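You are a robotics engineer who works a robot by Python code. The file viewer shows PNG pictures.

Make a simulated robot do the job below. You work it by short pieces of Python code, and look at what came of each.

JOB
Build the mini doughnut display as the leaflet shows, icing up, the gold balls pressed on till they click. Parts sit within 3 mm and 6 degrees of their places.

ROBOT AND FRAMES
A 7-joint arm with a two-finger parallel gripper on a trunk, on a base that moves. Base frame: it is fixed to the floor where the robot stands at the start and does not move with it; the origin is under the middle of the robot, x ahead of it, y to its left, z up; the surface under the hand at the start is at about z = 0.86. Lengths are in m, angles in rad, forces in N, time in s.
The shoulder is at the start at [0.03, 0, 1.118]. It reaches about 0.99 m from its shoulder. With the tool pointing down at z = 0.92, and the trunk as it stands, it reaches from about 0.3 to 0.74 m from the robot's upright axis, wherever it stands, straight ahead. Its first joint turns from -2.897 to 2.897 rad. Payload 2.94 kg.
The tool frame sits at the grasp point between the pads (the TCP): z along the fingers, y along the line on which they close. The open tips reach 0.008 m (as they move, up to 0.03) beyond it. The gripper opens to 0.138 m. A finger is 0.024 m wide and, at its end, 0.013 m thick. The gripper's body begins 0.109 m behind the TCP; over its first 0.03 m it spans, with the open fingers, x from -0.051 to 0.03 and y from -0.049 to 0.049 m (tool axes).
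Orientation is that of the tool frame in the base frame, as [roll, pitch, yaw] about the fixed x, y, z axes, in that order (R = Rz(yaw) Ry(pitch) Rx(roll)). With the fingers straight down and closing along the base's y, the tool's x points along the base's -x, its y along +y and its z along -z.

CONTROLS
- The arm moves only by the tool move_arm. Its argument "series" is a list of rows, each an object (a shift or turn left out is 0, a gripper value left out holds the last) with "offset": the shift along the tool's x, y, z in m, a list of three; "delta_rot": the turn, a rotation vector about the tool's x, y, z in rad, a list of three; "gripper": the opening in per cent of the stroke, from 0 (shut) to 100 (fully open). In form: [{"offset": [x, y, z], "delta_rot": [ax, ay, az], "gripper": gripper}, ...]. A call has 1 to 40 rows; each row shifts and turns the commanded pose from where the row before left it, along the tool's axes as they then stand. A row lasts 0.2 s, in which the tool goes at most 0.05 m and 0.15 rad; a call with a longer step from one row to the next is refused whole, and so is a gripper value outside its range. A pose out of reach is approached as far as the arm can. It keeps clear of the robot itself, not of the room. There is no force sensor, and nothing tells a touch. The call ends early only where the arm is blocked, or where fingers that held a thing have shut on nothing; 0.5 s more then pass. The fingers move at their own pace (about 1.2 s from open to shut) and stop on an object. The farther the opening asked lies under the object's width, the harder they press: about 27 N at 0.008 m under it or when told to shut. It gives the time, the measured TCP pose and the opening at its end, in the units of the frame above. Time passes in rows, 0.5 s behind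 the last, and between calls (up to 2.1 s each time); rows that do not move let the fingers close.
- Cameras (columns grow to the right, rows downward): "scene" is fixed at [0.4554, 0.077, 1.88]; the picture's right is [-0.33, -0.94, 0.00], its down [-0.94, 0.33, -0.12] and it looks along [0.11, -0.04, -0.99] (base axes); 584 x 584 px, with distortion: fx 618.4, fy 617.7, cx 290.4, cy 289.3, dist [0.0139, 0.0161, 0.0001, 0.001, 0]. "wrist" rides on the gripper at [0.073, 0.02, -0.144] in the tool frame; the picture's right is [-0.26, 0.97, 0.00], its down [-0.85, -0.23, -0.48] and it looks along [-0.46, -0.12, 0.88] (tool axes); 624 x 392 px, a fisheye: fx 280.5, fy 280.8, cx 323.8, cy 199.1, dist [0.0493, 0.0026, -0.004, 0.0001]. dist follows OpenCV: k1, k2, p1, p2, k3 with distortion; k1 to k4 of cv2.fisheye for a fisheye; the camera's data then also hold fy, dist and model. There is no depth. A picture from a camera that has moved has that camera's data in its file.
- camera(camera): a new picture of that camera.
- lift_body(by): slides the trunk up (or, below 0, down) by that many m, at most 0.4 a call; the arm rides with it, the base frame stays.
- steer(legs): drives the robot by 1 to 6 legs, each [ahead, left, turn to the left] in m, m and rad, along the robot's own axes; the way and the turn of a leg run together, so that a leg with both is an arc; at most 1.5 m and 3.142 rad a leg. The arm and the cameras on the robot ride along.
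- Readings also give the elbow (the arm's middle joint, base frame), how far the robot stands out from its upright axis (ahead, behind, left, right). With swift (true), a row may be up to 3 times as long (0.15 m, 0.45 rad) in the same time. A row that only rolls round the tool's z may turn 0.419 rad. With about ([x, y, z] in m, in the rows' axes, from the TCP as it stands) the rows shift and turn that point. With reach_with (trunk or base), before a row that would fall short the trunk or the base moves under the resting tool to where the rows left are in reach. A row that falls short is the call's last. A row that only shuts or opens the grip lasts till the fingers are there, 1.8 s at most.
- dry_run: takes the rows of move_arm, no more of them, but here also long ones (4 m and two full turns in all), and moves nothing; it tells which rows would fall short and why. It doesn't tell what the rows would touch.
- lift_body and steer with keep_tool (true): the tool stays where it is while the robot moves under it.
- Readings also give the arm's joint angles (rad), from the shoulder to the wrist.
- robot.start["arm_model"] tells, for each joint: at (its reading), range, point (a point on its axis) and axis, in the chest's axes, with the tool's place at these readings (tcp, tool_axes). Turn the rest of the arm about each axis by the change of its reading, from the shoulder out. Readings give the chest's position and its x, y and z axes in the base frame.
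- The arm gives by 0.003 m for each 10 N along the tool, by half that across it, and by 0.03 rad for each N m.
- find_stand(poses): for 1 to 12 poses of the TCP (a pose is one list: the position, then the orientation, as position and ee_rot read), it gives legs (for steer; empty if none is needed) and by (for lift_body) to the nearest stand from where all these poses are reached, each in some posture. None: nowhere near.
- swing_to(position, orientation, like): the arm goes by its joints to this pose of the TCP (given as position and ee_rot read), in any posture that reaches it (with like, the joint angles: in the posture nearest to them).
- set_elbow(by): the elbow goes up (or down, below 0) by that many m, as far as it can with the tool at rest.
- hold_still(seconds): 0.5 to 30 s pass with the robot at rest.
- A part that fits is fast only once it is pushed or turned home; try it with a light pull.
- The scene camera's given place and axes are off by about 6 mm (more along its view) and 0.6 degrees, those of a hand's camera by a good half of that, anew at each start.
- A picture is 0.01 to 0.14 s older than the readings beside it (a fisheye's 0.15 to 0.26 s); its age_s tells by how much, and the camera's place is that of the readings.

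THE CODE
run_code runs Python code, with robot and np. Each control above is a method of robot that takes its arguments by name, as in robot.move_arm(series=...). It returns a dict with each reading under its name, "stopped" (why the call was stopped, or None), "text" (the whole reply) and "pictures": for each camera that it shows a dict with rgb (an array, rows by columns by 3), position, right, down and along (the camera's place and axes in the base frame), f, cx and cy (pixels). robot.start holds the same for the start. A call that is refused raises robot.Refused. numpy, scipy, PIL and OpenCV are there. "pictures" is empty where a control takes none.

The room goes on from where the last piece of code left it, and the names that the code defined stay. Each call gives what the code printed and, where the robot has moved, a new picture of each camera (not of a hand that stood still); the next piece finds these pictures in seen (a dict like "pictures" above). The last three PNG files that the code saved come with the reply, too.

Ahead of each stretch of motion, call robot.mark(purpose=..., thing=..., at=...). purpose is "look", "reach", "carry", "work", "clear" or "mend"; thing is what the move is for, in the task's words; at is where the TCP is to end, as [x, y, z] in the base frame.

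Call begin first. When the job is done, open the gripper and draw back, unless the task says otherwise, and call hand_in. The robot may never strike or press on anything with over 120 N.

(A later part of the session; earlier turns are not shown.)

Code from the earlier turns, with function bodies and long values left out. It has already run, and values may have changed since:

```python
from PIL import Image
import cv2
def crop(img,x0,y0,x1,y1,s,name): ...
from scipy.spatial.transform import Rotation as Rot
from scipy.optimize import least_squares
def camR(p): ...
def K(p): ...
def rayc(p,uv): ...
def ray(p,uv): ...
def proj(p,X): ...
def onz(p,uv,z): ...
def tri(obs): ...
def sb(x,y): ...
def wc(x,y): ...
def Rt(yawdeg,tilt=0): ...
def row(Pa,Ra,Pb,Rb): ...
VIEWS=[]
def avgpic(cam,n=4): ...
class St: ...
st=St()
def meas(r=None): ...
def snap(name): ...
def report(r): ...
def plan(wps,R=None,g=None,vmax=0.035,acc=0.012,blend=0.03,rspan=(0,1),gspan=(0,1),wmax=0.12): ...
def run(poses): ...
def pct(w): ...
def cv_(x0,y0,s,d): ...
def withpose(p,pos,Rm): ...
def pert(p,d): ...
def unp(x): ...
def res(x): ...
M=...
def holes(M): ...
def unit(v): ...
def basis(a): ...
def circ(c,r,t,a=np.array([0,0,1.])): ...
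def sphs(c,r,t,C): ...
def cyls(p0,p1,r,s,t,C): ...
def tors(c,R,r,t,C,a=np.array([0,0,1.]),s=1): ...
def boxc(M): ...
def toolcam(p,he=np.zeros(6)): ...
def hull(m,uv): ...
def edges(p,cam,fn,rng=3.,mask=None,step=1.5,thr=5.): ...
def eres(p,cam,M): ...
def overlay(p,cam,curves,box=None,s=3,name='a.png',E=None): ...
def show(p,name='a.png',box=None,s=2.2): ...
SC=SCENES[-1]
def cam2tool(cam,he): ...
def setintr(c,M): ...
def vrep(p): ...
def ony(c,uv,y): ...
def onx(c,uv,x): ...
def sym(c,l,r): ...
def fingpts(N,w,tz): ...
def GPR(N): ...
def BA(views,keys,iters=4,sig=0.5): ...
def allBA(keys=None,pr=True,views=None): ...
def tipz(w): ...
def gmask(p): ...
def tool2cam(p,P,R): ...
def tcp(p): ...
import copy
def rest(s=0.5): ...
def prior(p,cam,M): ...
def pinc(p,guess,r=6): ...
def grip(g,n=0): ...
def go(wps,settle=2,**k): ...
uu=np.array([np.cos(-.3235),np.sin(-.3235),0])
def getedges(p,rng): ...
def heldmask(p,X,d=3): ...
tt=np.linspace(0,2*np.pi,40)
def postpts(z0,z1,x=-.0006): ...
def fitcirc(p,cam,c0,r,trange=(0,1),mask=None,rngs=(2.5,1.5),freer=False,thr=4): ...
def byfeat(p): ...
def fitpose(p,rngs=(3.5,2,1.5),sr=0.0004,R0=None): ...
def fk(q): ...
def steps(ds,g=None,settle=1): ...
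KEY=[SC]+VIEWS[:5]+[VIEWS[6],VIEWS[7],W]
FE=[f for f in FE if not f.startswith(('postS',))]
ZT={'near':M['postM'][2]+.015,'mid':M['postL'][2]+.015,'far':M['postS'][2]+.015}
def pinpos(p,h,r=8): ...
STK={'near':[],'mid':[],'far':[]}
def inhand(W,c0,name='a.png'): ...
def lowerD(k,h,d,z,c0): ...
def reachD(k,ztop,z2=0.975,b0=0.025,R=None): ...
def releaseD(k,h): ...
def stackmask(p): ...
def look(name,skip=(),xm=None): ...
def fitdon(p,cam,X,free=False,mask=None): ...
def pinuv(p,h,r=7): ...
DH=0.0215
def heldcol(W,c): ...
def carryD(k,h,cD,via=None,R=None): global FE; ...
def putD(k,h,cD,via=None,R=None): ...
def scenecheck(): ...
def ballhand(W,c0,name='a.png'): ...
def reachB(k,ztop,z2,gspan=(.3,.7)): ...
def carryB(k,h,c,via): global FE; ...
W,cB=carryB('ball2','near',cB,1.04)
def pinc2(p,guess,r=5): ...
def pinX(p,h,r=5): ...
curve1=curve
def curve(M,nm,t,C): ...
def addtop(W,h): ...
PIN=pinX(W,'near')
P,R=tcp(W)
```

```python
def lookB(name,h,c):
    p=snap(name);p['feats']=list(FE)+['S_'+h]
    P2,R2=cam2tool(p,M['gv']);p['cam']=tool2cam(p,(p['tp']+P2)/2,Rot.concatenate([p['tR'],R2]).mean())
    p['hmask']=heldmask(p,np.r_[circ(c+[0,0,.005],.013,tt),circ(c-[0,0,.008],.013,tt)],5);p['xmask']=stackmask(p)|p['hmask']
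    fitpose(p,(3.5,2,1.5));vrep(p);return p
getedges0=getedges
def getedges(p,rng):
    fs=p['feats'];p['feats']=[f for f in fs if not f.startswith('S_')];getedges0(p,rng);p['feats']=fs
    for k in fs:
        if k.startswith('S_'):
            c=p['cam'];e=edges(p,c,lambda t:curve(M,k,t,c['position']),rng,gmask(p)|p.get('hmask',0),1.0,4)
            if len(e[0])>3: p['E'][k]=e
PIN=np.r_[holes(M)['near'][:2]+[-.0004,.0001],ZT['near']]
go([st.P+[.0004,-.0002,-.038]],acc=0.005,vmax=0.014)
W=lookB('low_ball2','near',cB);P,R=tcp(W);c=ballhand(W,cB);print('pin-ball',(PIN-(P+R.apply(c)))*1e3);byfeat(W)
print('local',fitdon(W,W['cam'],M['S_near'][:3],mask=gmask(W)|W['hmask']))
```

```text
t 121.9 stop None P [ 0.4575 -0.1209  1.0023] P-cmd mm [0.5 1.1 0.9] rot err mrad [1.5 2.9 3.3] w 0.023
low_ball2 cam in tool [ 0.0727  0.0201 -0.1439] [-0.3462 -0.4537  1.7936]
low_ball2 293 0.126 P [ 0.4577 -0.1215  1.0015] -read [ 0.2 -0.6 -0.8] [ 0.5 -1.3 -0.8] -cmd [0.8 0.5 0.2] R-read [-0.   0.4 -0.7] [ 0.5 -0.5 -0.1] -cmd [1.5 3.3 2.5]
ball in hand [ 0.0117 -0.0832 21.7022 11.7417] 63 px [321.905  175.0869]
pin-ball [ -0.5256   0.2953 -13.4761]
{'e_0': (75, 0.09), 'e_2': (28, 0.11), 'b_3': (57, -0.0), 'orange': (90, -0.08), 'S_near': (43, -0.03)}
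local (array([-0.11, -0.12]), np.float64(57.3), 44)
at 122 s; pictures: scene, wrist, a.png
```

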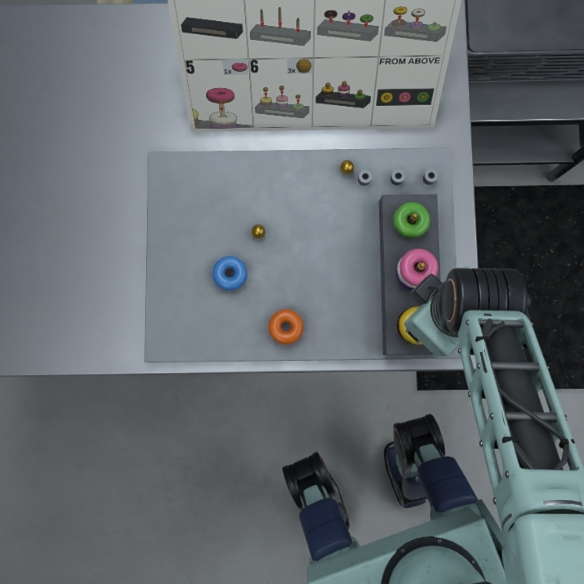

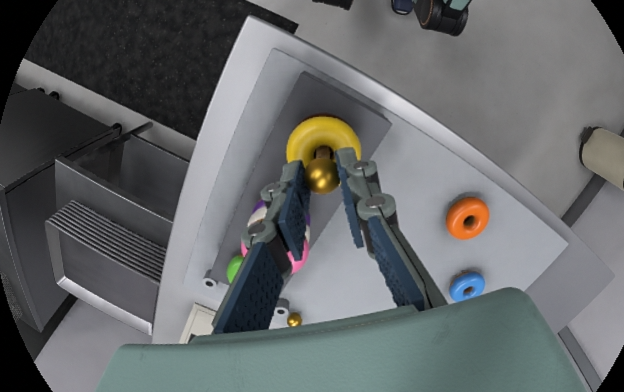

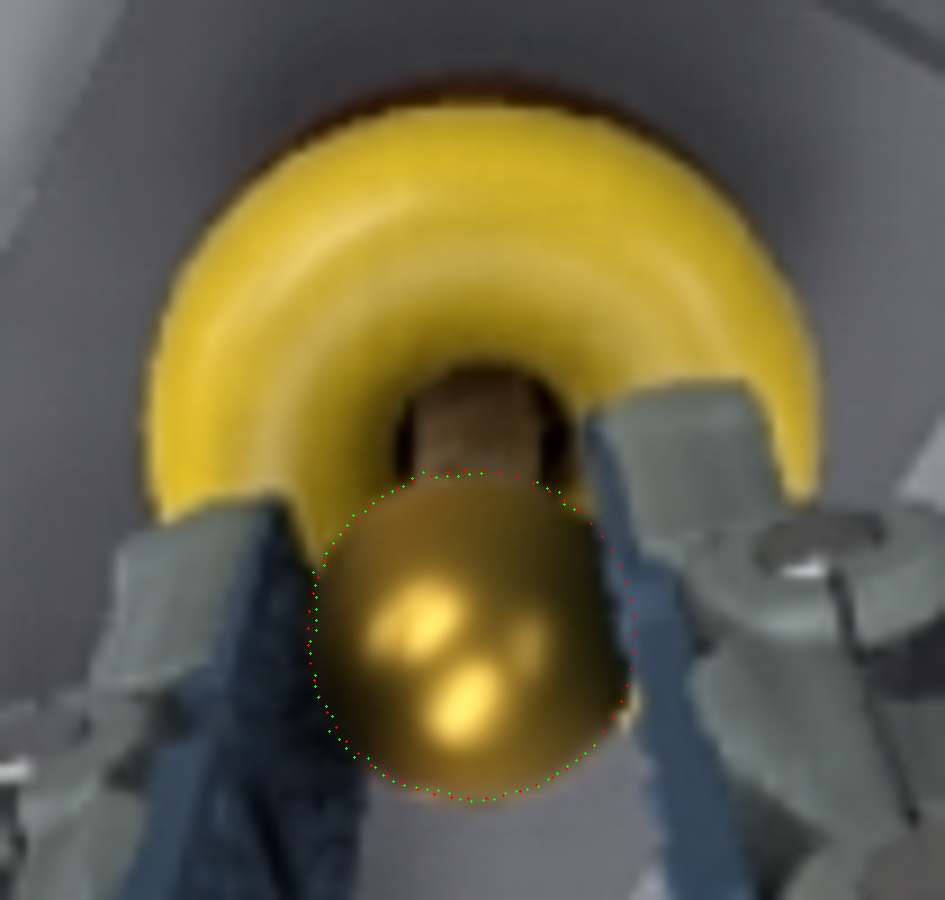

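```python
p=V_=[p for p in VIEWS if p['name']=='at_yellow'][0];Hm=holes(M)['mid']
zs=np.linspace(.96,1.0,401);uvs=proj(p['cam'],np.c_[np.full(401,Hm[0]+.0002),np.full(401,Hm[1]-.0004),zs])
for uv in((85,390),(122,367)): print('z',zs[np.linalg.norm(uvs-(np.array(uv)/2.2-.5),axis=1).argmin()])
robot.mark(purpose='work',thing='gold ball',at=[float(PIN[0]),float(PIN[1]),float(PIN[2]+.023)])
steps([[-.5,.2,-1],[0,0,-2],[0,0,-2],[0,0,-2]],settle=2)
W=lookB('on_ball2','near',cB);P,R=tcp(W);c=ballhand(W,cB);print('pin-ball',(PIN-(P+R.apply(c)))*1e3)
```

```text
z 0.9868
z 0.9784999999999999
t 123.2 stop None P [ 0.4567 -0.1208  0.9957] P-cmd mm [0.2 1.  1.3] rot err mrad [1.5 2.9 1.3] w 0.023
on_ball2 cam in tool [ 0.0731  0.0191 -0.1435] [-0.3462 -0.4522  1.7927]
on_ball2 287 0.132 P [ 0.457  -0.1212  0.9949] -read [ 0.3 -0.4 -0.8] [ 0.7 -0.3 -0.4] -cmd [0.5 0.6 0.5] R-read [0.1 0.6 0.4] [ 0.4 -1.3 -0.2] -cmd [1.6 3.5 1.7]
ball in hand [-0.0718 -0.0455 21.7022 11.7875] 59 px [321.9956 175.1866]
pin-ball [ 0.1809 -0.0249 -6.8314]
at 123 s; pictures: scene, wrist, a.png
```

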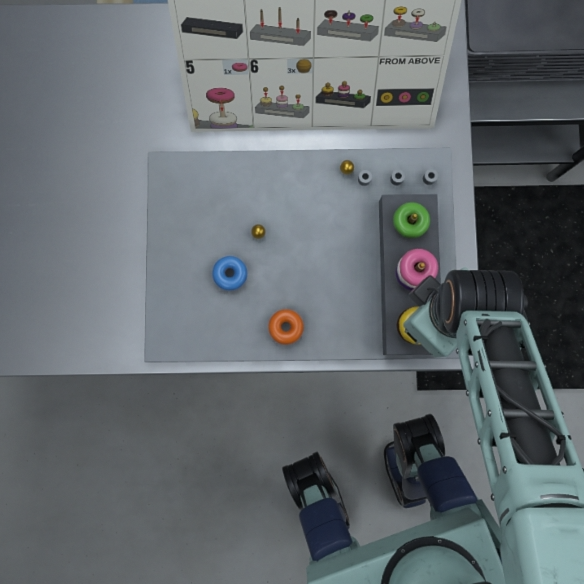

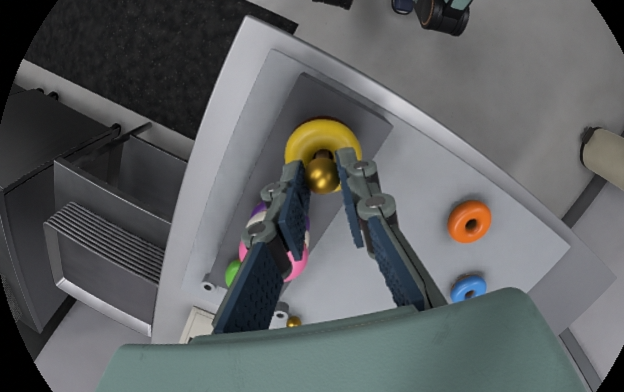

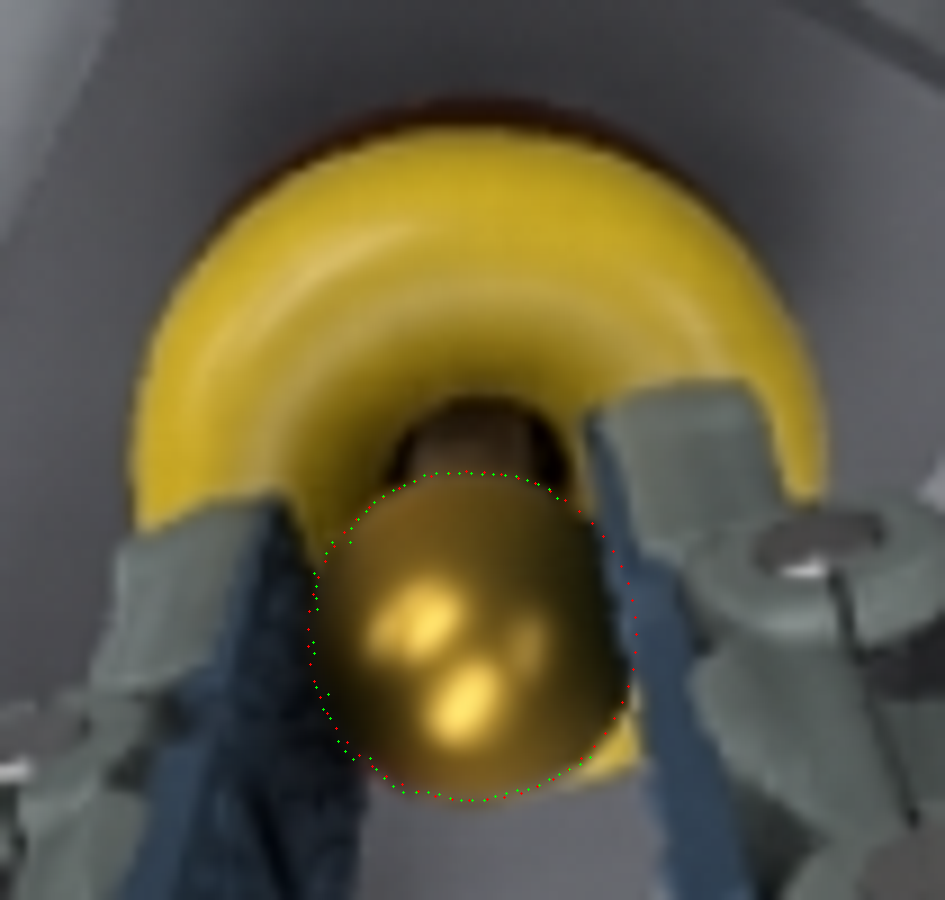

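```python
steps([[0,0,-3],[0,0,-3],[-.1,0,-2.5],[-.1,0,-2]],settle=2)
W=lookB('press_ball2','near',cB);P,R=tcp(W);c=ballhand(W,cB);print('pin-ball',(PIN-(P+R.apply(c)))*1e3)
```

```text
t 124.5 stop None P [ 0.4573 -0.1212  0.9896] P-cmd mm [1.  0.6 5.7] rot err mrad [-2.4 -3.3  1.3] w 0.0233
press_ball2 cam in tool [ 0.0725  0.0179 -0.1438] [-0.3487 -0.4517  1.7919]
press_ball2 289 0.126 P [ 0.4578 -0.1216  0.9884] -read [ 0.5 -0.4 -1.2] [-0.3  0.3 -1.1] -cmd [1.5 0.2 4.6] R-read [ 1.2  0.4 -0.1] [-0.5 -0.8 -1.8] -cmd [-1.2 -2.9  1.2]
ball in hand [-0.6456  0.0583 21.7021 11.9268] 63 px [322.3863 175.9291]
pin-ball [-1.2653  0.0309 -0.3824]
at 125 s; pictures: scene, wrist, a.png
```

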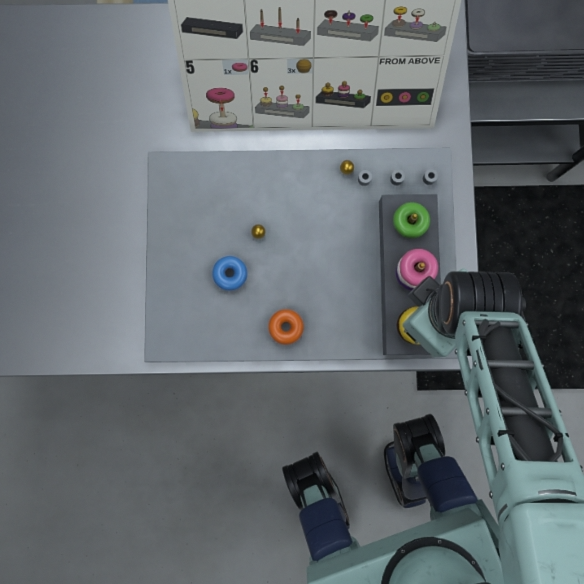

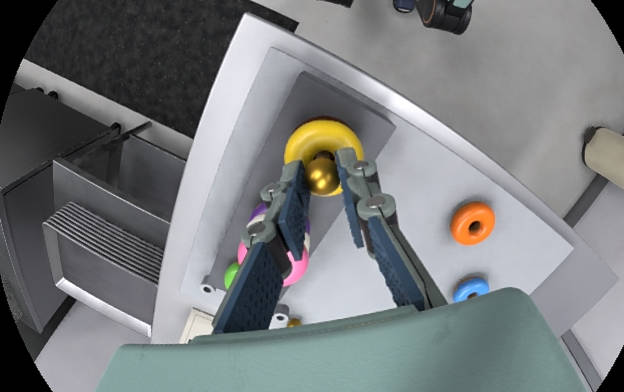

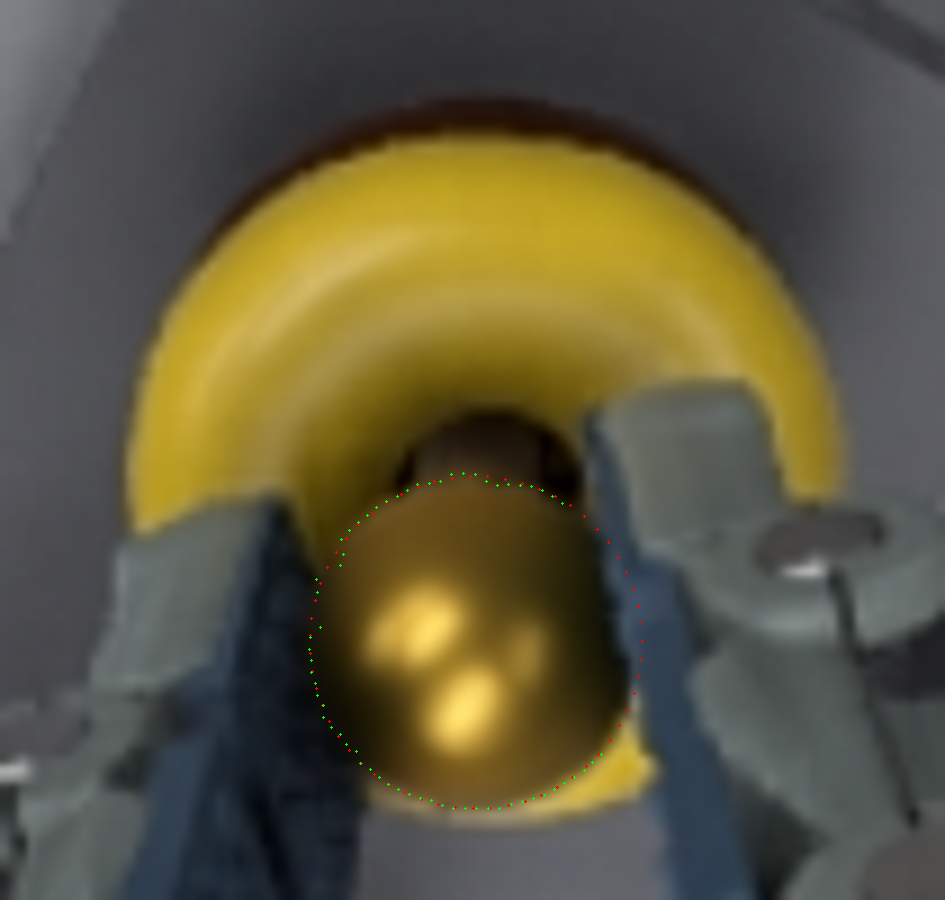

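```python
V={p['name']:p for p in VIEWS}
def strip(ps,box=(304,138,342,168),s=10,gain=2.5,name='a.png'):
    x0,y0,x1,y1=box;ims=[]
    for p in ps:
        a=p['rgbf'][y0:y1,x0:x1]*gain*110/p['rgbf'][330:380,250:500].mean()
        ims.append(cv2.resize(np.clip(a,0,255).astype(np.uint8),None,fx=s,fy=s,interpolation=cv2.INTER_CUBIC))
    Image.fromarray(np.hstack(ims)).save(name)
strip([V['low_ball2'],V['on_ball2'],V['press_ball2']],s=12)
crop(V['at_yellow']['rgb'],25,95,165,195,9,'b.png')
crop(V['at_pink']['rgb'],50,85,135,160,12,'c.png')
```

```text
at 125 s; pictures: a.png, b.png, c.png
```

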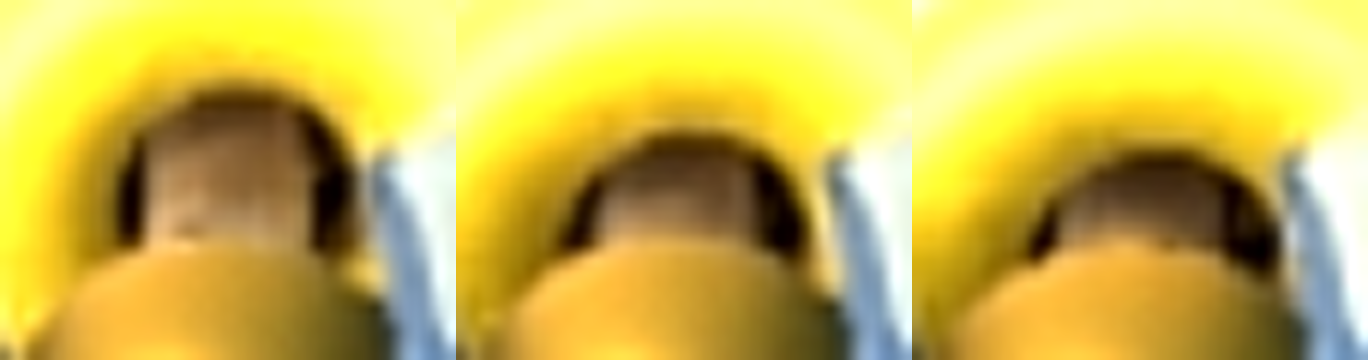

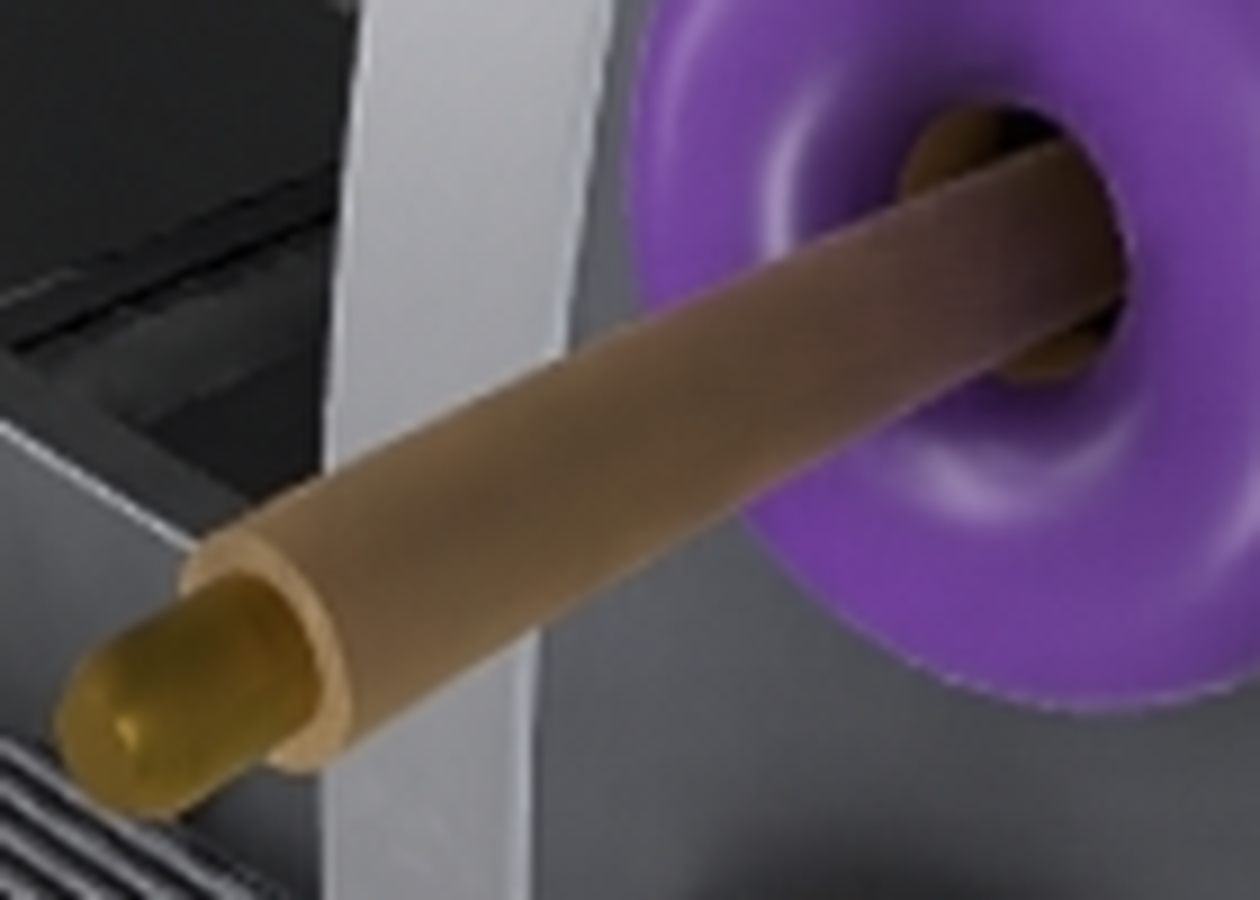

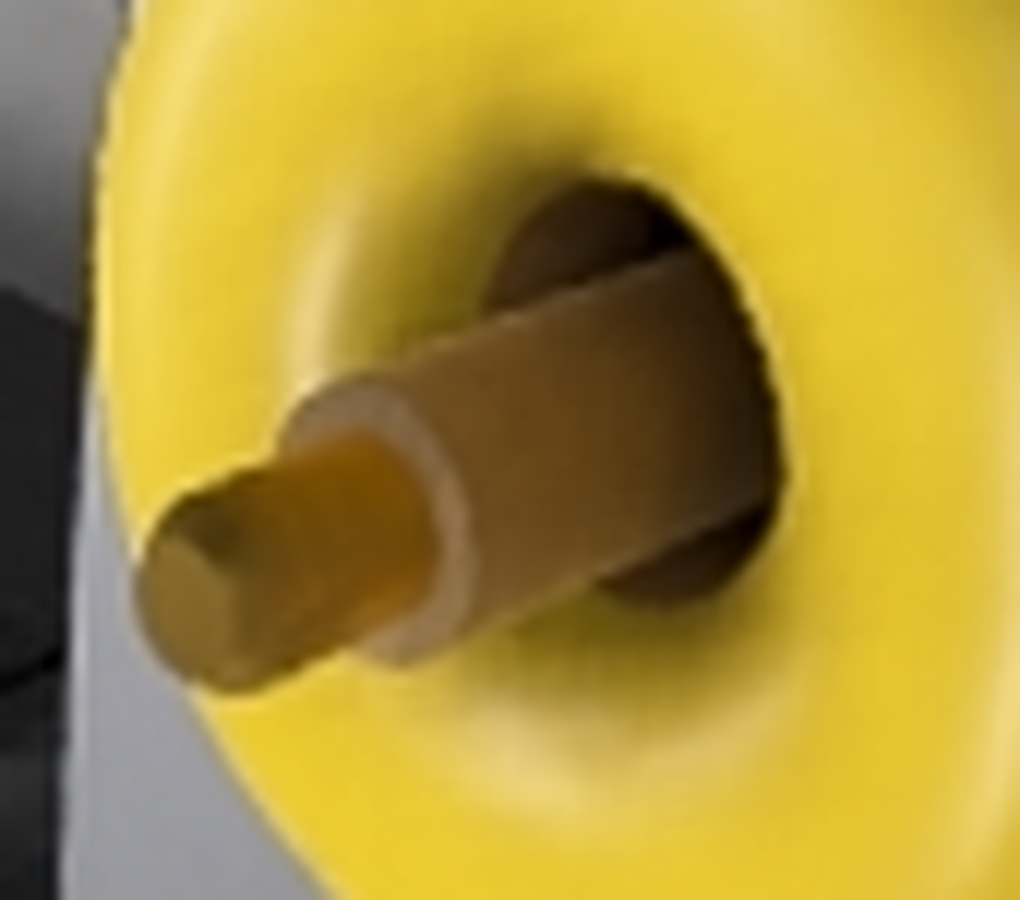

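```python
Ms=copy.deepcopy(M);cams_s=[dict(p['cam']) for p in KEY]
allBA(keys=[k for k in M if not k.startswith('S_')],views=KEY,pr=False);print({k:np.round(M[k]*1e3,2) for k in('base','bdim','ball','don','mat','he','intr','ball1','ball3')})
M.update(Ms)
for p,c_ in zip(KEY,cams_s): p['cam']=c_
def zon(p,xy,uv):
    zs=np.linspace(.92,1.0,1601);uvs=proj(p['cam'],np.c_[np.full(1601,xy[0]),np.full(1601,xy[1]),zs]);d=np.linalg.norm(uvs-uv,axis=1);return round(zs[d.argmin()],4),round(d.min(),2)
for k,v in cv_(50,85,12,dict(tip=(187,607),sh=(375,520))).items(): print('near',k,zon(V['at_pink'],PIN,v))
for k,v in cv_(25,95,9,dict(tip=(100,755),sh=(270,651))).items(): print('mid',k,zon(V['at_yellow'],Hm[:2]+[.0002,-.0004],v))
ct=setintr(toolcam(W,M['he']),M)
for n in('high_ball2','low_ball2','on_ball2','press_ball2'):
    p=V[n];print(n,pinc2(p,[321,182],7),pinc2(p,[316,174],6))
```

```text
{'base': array([ 537.91, -148.79, -330.4 ]), 'bdim': array([260.14,  89.95, 908.07,  85.01,   5.46]), 'ball': array([879.26,  11.78]), 'don': array([878.99,  15.3 ,  13.43]), 'mat': array([ 868.57, -323.5 ,  423.3 ,  781.66,  -51.86,  466.84]), 'he': array([-2.68,  1.05,  0.57, -2.02, -5.41,  1.27]), 'intr': array([-1.07,  0.53, -1.39]), 'ball1': array([ 746.37, -116.56]), 'ball3': array([691.68,  61.51])}
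near tip (np.float64(0.9667), np.float64(0.96))
near sh (np.float64(0.9576), np.float64(0.95))
mid tip (np.float64(0.988), np.float64(0.22))
mid sh (np.float64(0.9788), np.float64(0.32))
high_ball2 [321.2621 182.6915] [316.8073 173.4838]
low_ball2 [321.1914 182.5331] [316.7267 173.5313]
on_ball2 [321.2111 182.5598] [316.8114 173.5402]
press_ball2 [321.1689 183.1483] [316.8069 174.2478]
at 125 s; pictures: none, as the robot has not moved
```

```python
steps([[-.4,0,-2.5]],settle=2)
W=lookB('press2_ball2','near',cB);P,R=tcp(W);print('pin-ball',(PIN-(P+R.apply(cB)))*1e3,pinc2(W,[321,183],7))
steps([[.4,0,5],[.3,0,7],[0,0,6],[0,0,4]],settle=2)
W=lookB('pull_ball2','near',cB);P,R=tcp(W);print('pin-ball',(PIN-(P+R.apply(cB)))*1e3,pinc2(W,[321,183],7))
strip([V['low_ball2'],W,V['high_ball2']],box=(304,132,342,168),s=12,gain=2,name='b.png')
overlay(W,W['cam'],[circ(PIN-[0,0,.009],.005,tt),circ(PIN-[0,0,.009],.0034,tt)],(290,125,355,200),12,'a.png')
```

```text
t 125.2 stop None P [ 0.4559 -0.1226  0.9864] P-cmd mm [ 0.  -0.8  5. ] rot err mrad [-2.4 -3.3  1.3] w 0.0233
press2_ball2 cam in tool [ 0.0725  0.0194 -0.1448] [-0.3483 -0.4526  1.7931]
press2_ball2 343 0.17 P [ 0.4563 -0.122   0.9865] -read [0.4 0.6 0.1] [ 0.3  0.  -1. ] -cmd [ 0.5 -0.2  5.1] R-read [ 0.8 -0.1 -0.2] [-0.6 -1.  -0.5] -cmd [-1.6 -3.5  1.1]
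pin-ball [0.5922 0.7994 1.6095] [321.1937 184.4992]
t 126.5 stop None P [ 0.4568 -0.1212  1.0041] P-cmd mm [0.2 0.6 0.7] rot err mrad [0.1 1.2 4.3] w 0.0233
pull_ball2 cam in tool [ 0.072   0.0199 -0.1447] [-0.3458 -0.4535  1.7952]
pull_ball2 288 0.143 P [ 0.4569 -0.1215  1.0023] -read [ 0.1 -0.3 -1.8] [-0.3 -1.2 -2.6] -cmd [ 0.3  0.3 -1. ] R-read [ 0.2  0.6 -1.6] [ 0.6 -0.9  0.5] -cmd [0.3 1.7 2.6]
pin-ball [  0.1481   0.2889 -14.2579] [321.2001 184.5039]
at 127 s; pictures: scene, wrist, b.png, a.png
```

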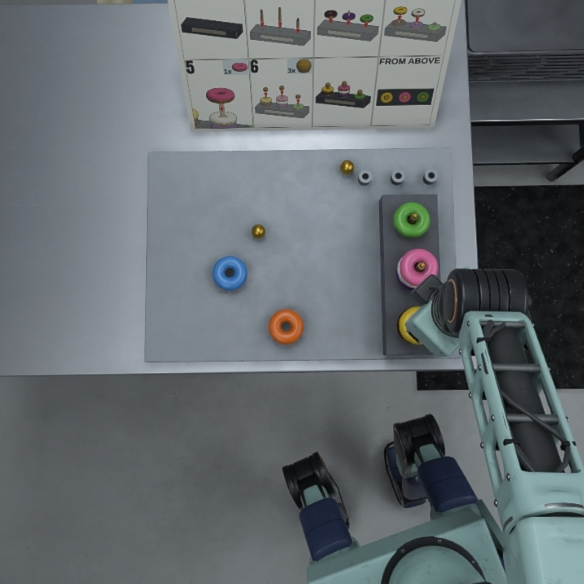

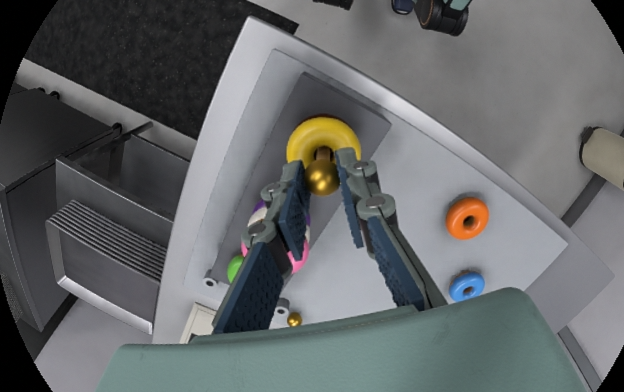

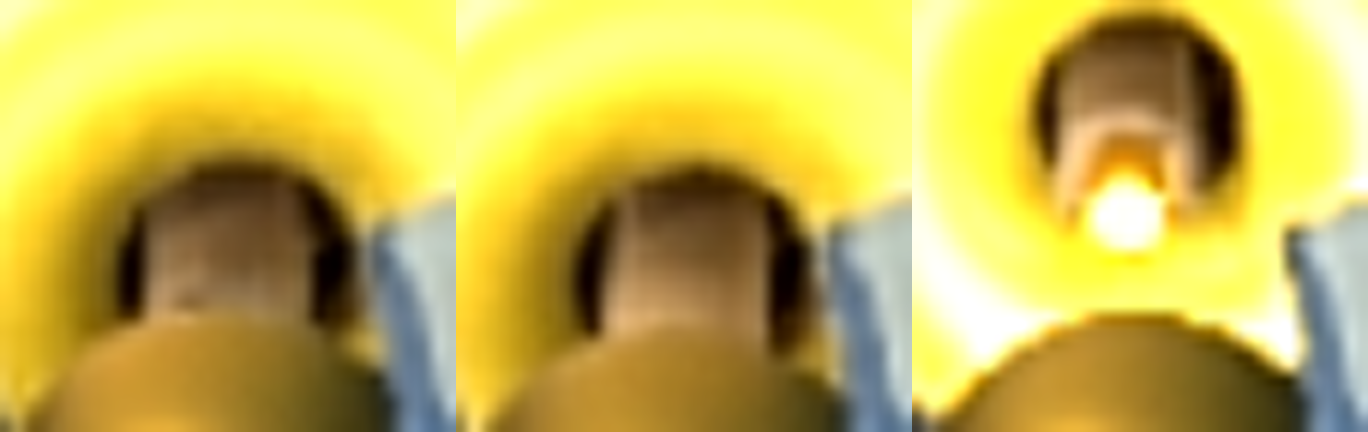

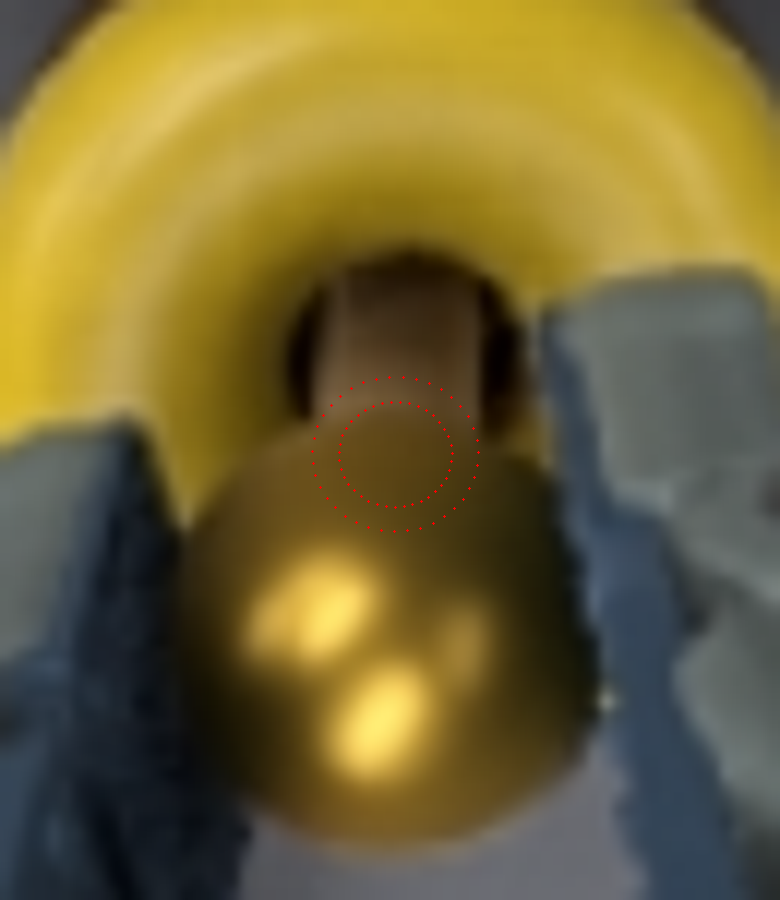

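```python
def detail(ps,name='a.png'):
    ims=[];ims2=[]
    for p in ps:
        a=p['rgbf'][143:165,310:336]*110/p['rgbf'][330:380,250:500].mean()
        ims.append(cv2.resize(np.clip((a-15)*3,0,255).astype(np.uint8),None,fx=18,fy=18,interpolation=cv2.INTER_NEAREST))
        g=a.mean(2);d=np.gradient(g,axis=0);ims2.append(cv2.resize(np.repeat(np.clip(100+d*22,0,255).astype(np.uint8)[...,None],3,2),None,fx=18,fy=18,interpolation=cv2.INTER_NEAREST))
    Image.fromarray(np.vstack([np.hstack(ims),np.hstack(ims2)])).save(name)
detail([V['low_ball2'],avgpic('wrist',10)])
for p in(V['low_ball2'],W): print(proj(p['cam'],circ(PIN-[0,0,.009],.005,tt))[:,1].min(),proj(p['cam'],circ(PIN-[0,0,.009],.0034,tt))[:,1].min())
```

```text
155.26902344821724 157.3736024664138
155.92589207314055 158.01710165099962
at 127 s; pictures: a.png
```

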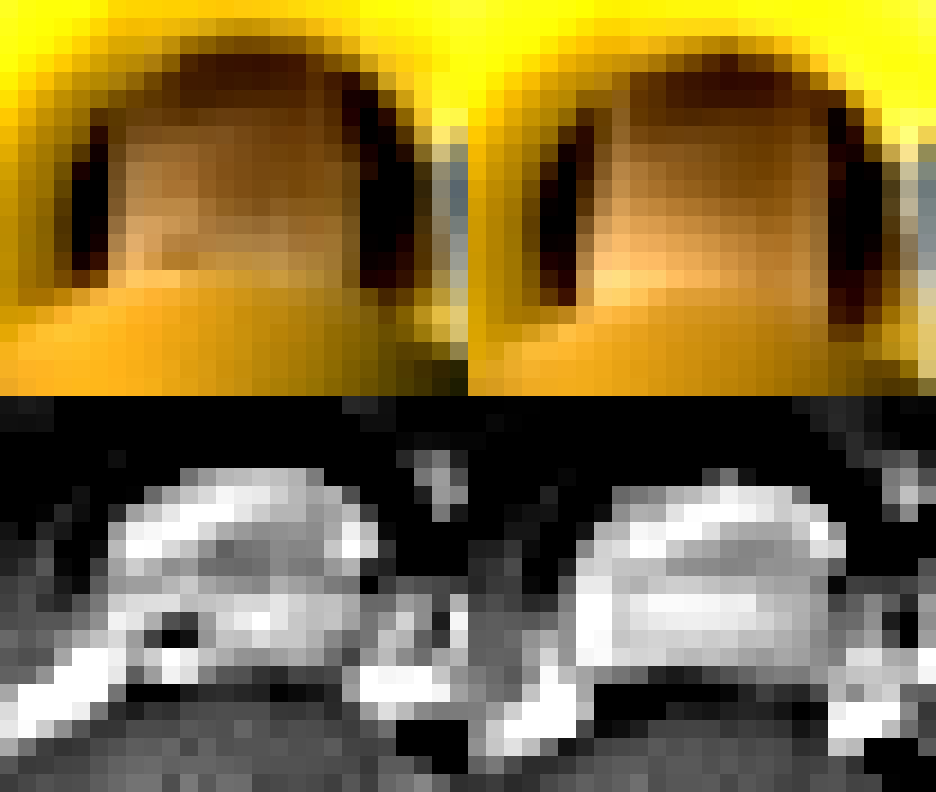

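```python
steps([[.2,.1,-5],[0,0,-7],[0,0,-4.5],[0,0,-2]],settle=2)
W=lookB('seat_ball2','near',cB);P,R=tcp(W);print('pin-ball',(PIN-(P+R.apply(cB)))*1e3,pinc2(W,[321,184],7))
assert abs(P[2]-.9868)<.0012
robot.mark(purpose='clear',thing='gold ball',at=[float(st.P[0]),float(st.P[1]),1.04])
grip(pct(0.038));ZB={'near':ZT['near']+.0018}
W,cB=reachB('ball3',1.05,1.0)
scenecheck()
```

```text
t 127.9 stop None P [ 0.457  -0.1214  0.9866] P-cmd mm [0.2 0.3 1.7] rot err mrad [-2.7  2.   4.3] w 0.0233
seat_ball2 cam in tool [ 0.072   0.019  -0.1451] [-0.3493 -0.4525  1.7965]
seat_ball2 283 0.119 P [ 0.4574 -0.1212  0.9867] -read [0.4 0.2 0.1] [-0.5 -0.3 -1.3] -cmd [0.6 0.5 1.8] R-read [ 1.4  0.3 -2. ] [-1.6 -0.6  0.9] -cmd [-1.3  2.4  2.3]
pin-ball [-0.3257 -0.0155  1.3944] [321.254  184.5384]
t 128.5 stop None P [ 0.4576 -0.1216  0.9838] P-cmd mm [ 0.8  0.1 -1.1] rot err mrad [-0.7  3.   4.3] w 0.0376
t 132.0 stop None P [0.6917 0.0623 0.901 ] P-cmd mm [ 0.4  1.  -0.2] rot err mrad [0.1 1.2 4.3] w 0.0376
at_ball3 cam in tool [ 0.0711  0.0197 -0.1443] [-0.3461 -0.4538  1.7957]
at_ball3 291 0.22 P [0.6925 0.0619 0.9022] -read [ 0.8 -0.4  1.2] [-0.6 -1.5  0.7] -cmd [1.2 0.5 1. ] R-read [-1.5  1.3 -3.3] [-1.3  0.2 -0.7] -cmd [-1.3  2.5  0.9]
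ball3 in tool [ 1.2321  0.0239 22.3314]
ball in hand [ 1.4792 -0.1224 22.3314 11.6509] 90 px [321.2456 172.7024]
scene: near yellow (array([-1.26,  0.34]), np.float64(57.8), 90)
scene: mid pink (array([0.31, 0.36]), np.float64(57.8), 79)
scene: far green (array([-0.48,  0.33]), np.float64(57.0), 74)
at 132 s; pictures: scene, wrist, a.png, c.png
```

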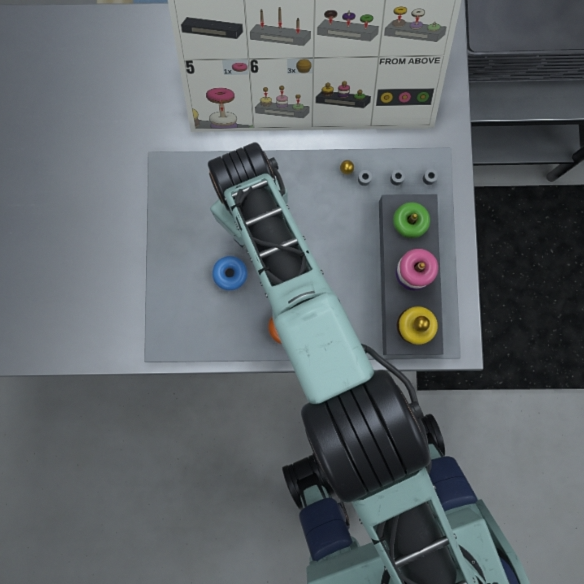

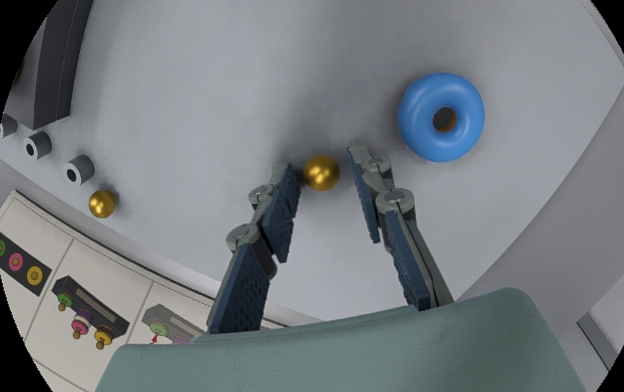

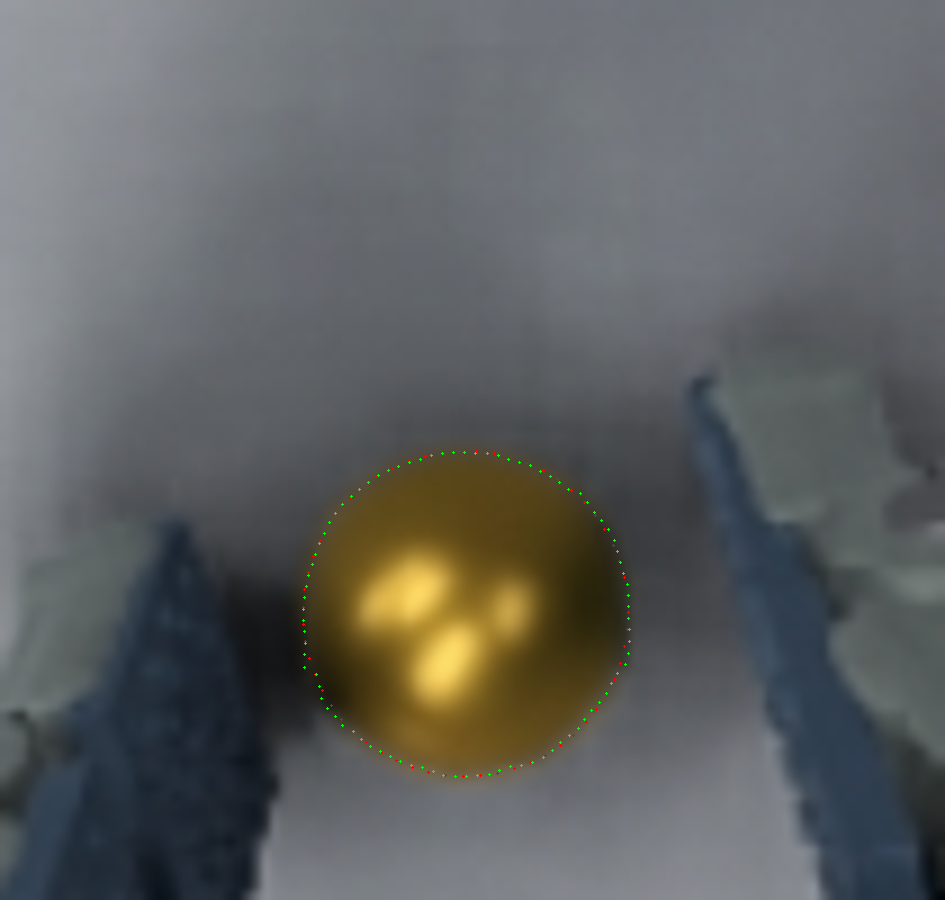

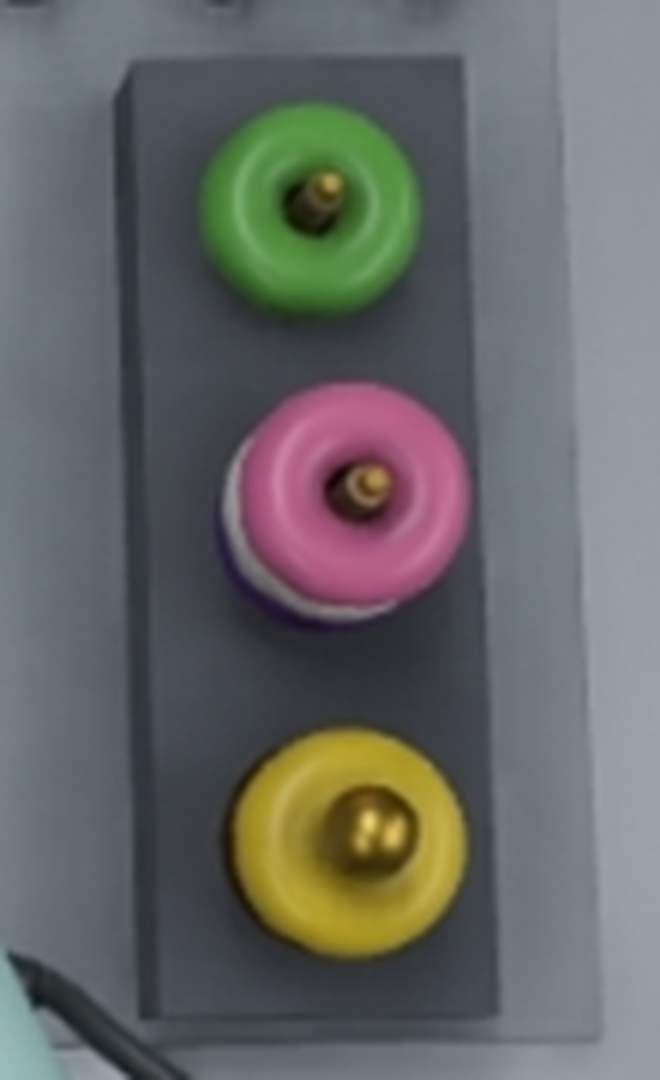

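```python
def toLow(k,h,via):
    global W,cB,PIN
    W,cB=carryB(k,h,cB,via);Image.open('a.png').save('b.png')
    addtop(W,h);PIN=pinX(W,h);P,R=tcp(W);e=PIN-(P+R.apply(cB));print('pin-ball',e*1e3)
    assert np.linalg.norm(e[:2])<.003 and 0.021<st.last['gripper_width']
    go([st.P+[.7*e[0],.7*e[1],e[2]+.0145]],acc=0.005,vmax=0.014)
    W=lookB('low_'+k,h,cB);P,R=tcp(W);c=ballhand(W,cB);print('pin-ball',(PIN-(P+R.apply(cB)))*1e3,pinc2(W,proj(ct,cB)[0]+[-1,7],7));byfeat(W)
    print('local',fitdon(W,W['cam'],M['S_'+h][:3],mask=gmask(W)|W['hmask']))
toLow('ball3','mid',1.03)
```

```text
t 133.2 stop None P [0.6917 0.0623 0.9009] P-cmd mm [ 0.3  1.1 -0.3] rot err mrad [-0.7  3.   4.3] w 0.0237
t 136.5 stop None P [ 0.5386 -0.1481  1.0609] P-cmd mm [-0.6  0.1 -0.7] rot err mrad [-1.9  0.2  2.3] w 0.0237
high_ball3 cam in tool [ 0.0719  0.0192 -0.1436] [-0.347  -0.452   1.7941]
high_ball3 368 0.117 P [ 0.5393 -0.1485  1.0613] -read [ 0.7 -0.4  0.4] [ 0.  -0.9  0.7] -cmd [ 0.1 -0.3 -0.3] R-read [ 0.6  0.9 -0.6] [-0.3 -1.   0.1] -cmd [-1.3  1.2  1.7]
ball in hand [ 1.5332  0.0097 22.3315 11.6545] 70 px [321.4204 172.5788]
pin [-0.2174 -0.2805  0.    ] ball-hole [  0.0045  -0.3949 130.4728]
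top doughnut [-0.2   0.27] 57.3 50
high_ball3 mid pin px [322.0179 147.6142] off [ 0.02 -0.24  0.  ]
pin-ball [  0.0128   0.1587 -51.0017]
t 138.0 stop None P [ 0.5398 -0.1487  1.0243] P-cmd mm [ 0.6 -0.6 -0.8] rot err mrad [0.1 1.2 2.3] w 0.0237
low_ball3 cam in tool [ 0.0727  0.0193 -0.145 ] [-0.3454 -0.4546  1.794 ]
low_ball3 416 0.135 P [ 0.5395 -0.1483  1.0242] -read [-0.3  0.4 -0.1] [-0.4  0.4 -1.3] -cmd [ 0.2 -0.3 -0.9] R-read [-1.4  0.5 -0.5] [-0.1 -0.1  0.8] -cmd [-1.3  1.6  1.8]
ball in hand [ 1.6693 -0.0381 22.3315 11.6433] 68 px [321.2928 172.4102]
pin-ball [ -0.1194  -0.0442 -13.8913] [320.7832 179.4825]
{'e_0': (86, -0.01), 'e_2': (56, 0.05), 'e_3': (42, -0.0), 'blue': (67, 0.09), 'orange': (90, -0.01), 'ball1': (33, 0.09), 'S_mid': (42, 0.1)}
local (array([-0.02, -0.2 ]), np.float64(57.2), 42)
at 138 s; pictures: scene, wrist, b.png, a.png
```

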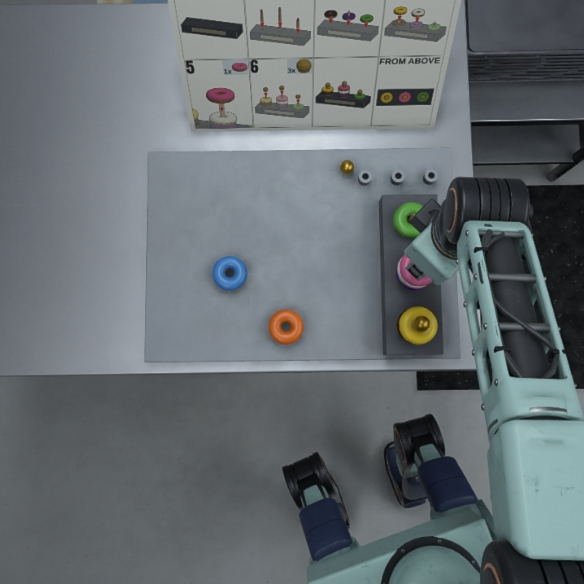

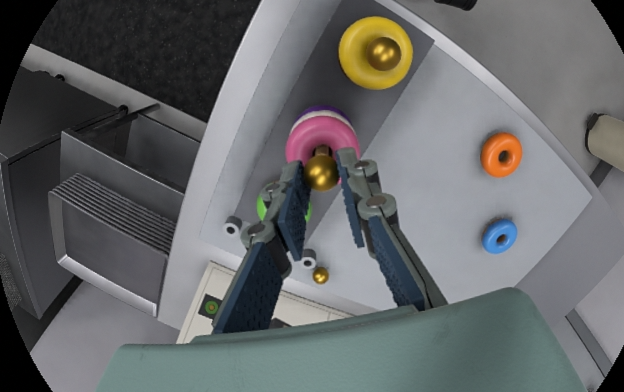

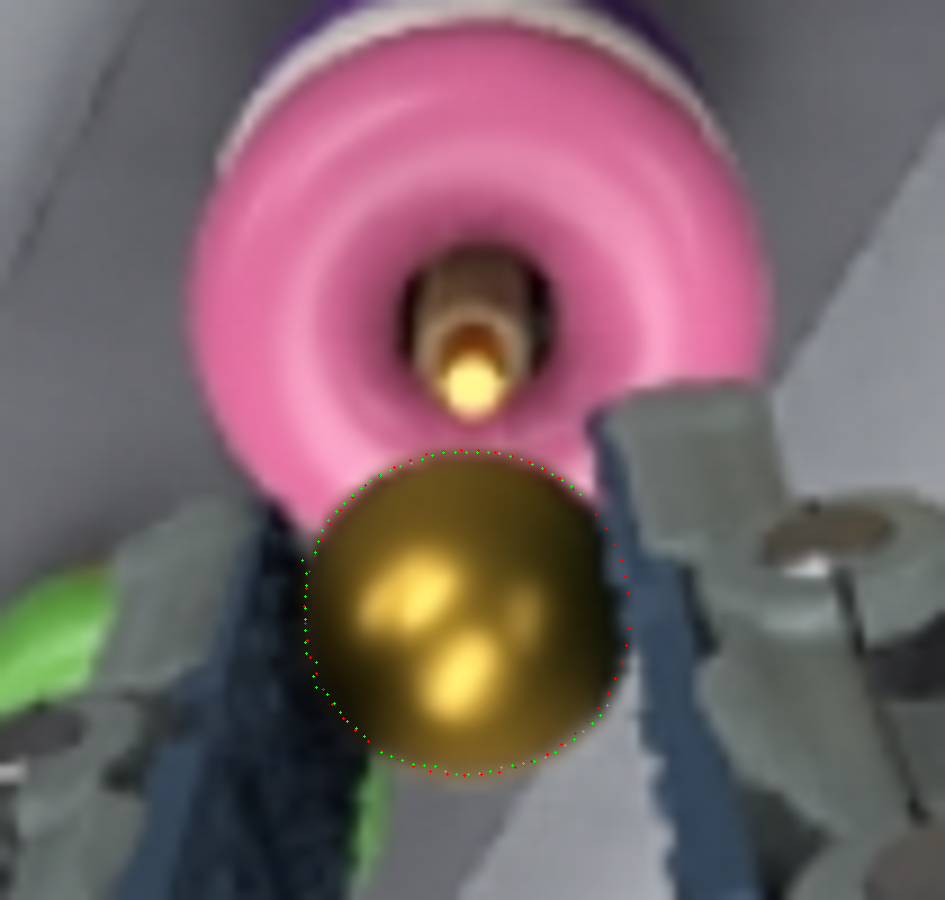

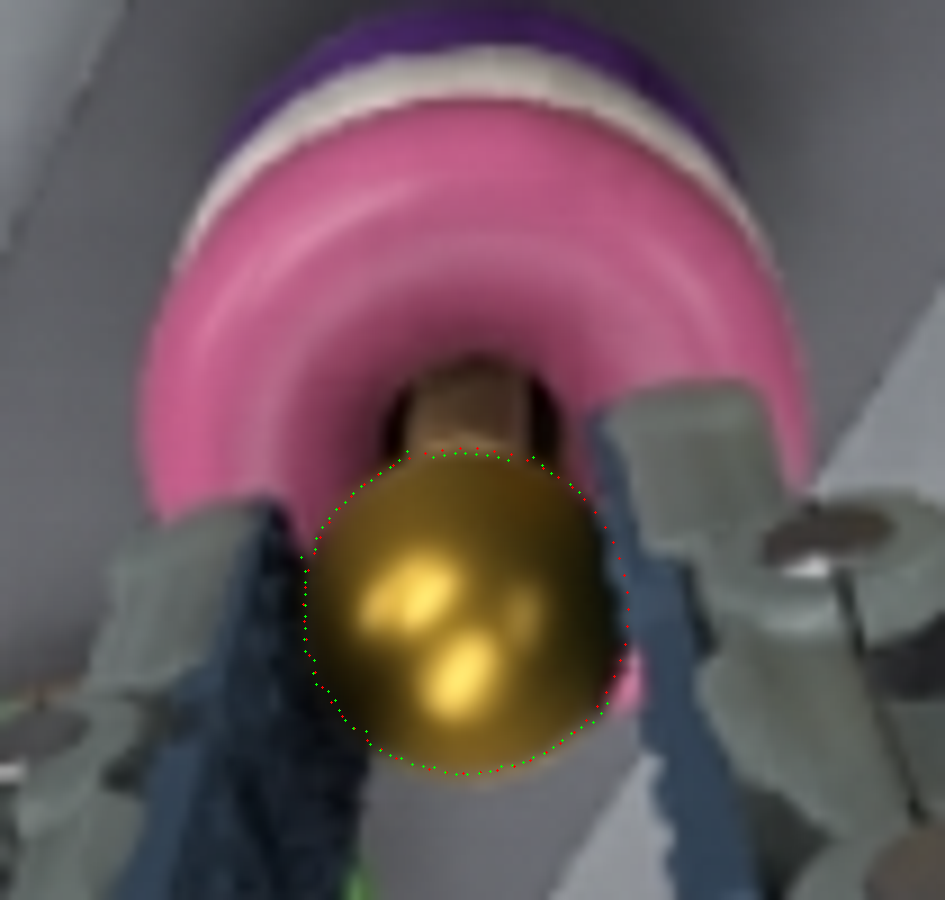

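```python
def pressB(k,h,d):
    global W
    LOW=VIEWS[-1];g0=pinc2(LOW,proj(ct,cB)[0]+[-1,7],7)
    robot.mark(purpose='work',thing='gold ball',at=[float(PIN[0]),float(PIN[1]),float(PIN[2]+.023)])
    steps([[d[0],d[1],-1],[0,0,-2],[0,0,-2.2],[0,0,-2.3]],settle=2)
    W=lookB('on_'+k,h,cB);P,R=tcp(W);e=(PIN-(P+R.apply(cB)))*1e3;g1=pinc2(W,g0,7);print('pin-ball',e,'slip px',g1-g0)
    assert P[2]-st.P[2]<.0015 and np.linalg.norm(g1-g0)<.5
    rem=-e[2]-1.5+7.5
    steps([[.5*e[0],.5*e[1],-rem*.28],[0,0,-rem*.27],[-.2,0,-rem*.25],[-.3,0,-rem*.2]],settle=2)
    W=lookB('press_'+k,h,cB);P,R=tcp(W);e=(PIN-(P+R.apply(cB)))*1e3;g1=pinc2(W,g0+[0,1],7);print('pin-ball',e,'slip px',g1-g0,'centre over pin top',-e[2]+(g1-g0)[1]/.62)
    return LOW
LOW=pressB('ball3','mid',[-.1,-.15])
```

```text
t 139.3 stop None P [ 0.5396 -0.1479  1.0174] P-cmd mm [ 0.5  0.3 -0.2] rot err mrad [-0.7  3.   4.3] w 0.0237
on_ball3 cam in tool [ 0.0736  0.0193 -0.1441] [-0.3467 -0.4557  1.7945]
on_ball3 411 0.127 P [ 0.5387 -0.1481  1.0169] -read [-0.9 -0.2 -0.5] [-0.4  0.2 -0.9] -cmd [-0.5  0.1 -0.7] R-read [-0.9 -0.5 -2.4] [-0.2  0.2 -0.5] -cmd [-1.6  2.5  1.9]
pin-ball [ 0.6804 -0.2469 -6.6222] slip px [ 0.0023 -0.0354]
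t 140.6 stop None P [ 0.5402 -0.1482  1.0085] P-cmd mm [1.2 0.1 3.5] rot err mrad [-2.3 -1.1  3.3] w 0.0231
press_ball3 cam in tool [ 0.0731  0.0186 -0.1456] [-0.3459 -0.4565  1.7917]
press_ball3 398 0.122 P [ 0.5399 -0.1489  1.0108] -read [-0.3 -0.7  2.3] [-0.6  0.2  0.4] -cmd [ 0.9 -0.5  5.9] R-read [-1.8 -1.2 -0.6] [ 0.3  0.1 -1.1] -cmd [-4.2 -2.3  2.7]
pin-ball [-0.6669  0.5547 -0.5379] slip px [-0.0116  0.6628] centre over pin top 1.606935256463153
at 141 s; pictures: scene, wrist
```

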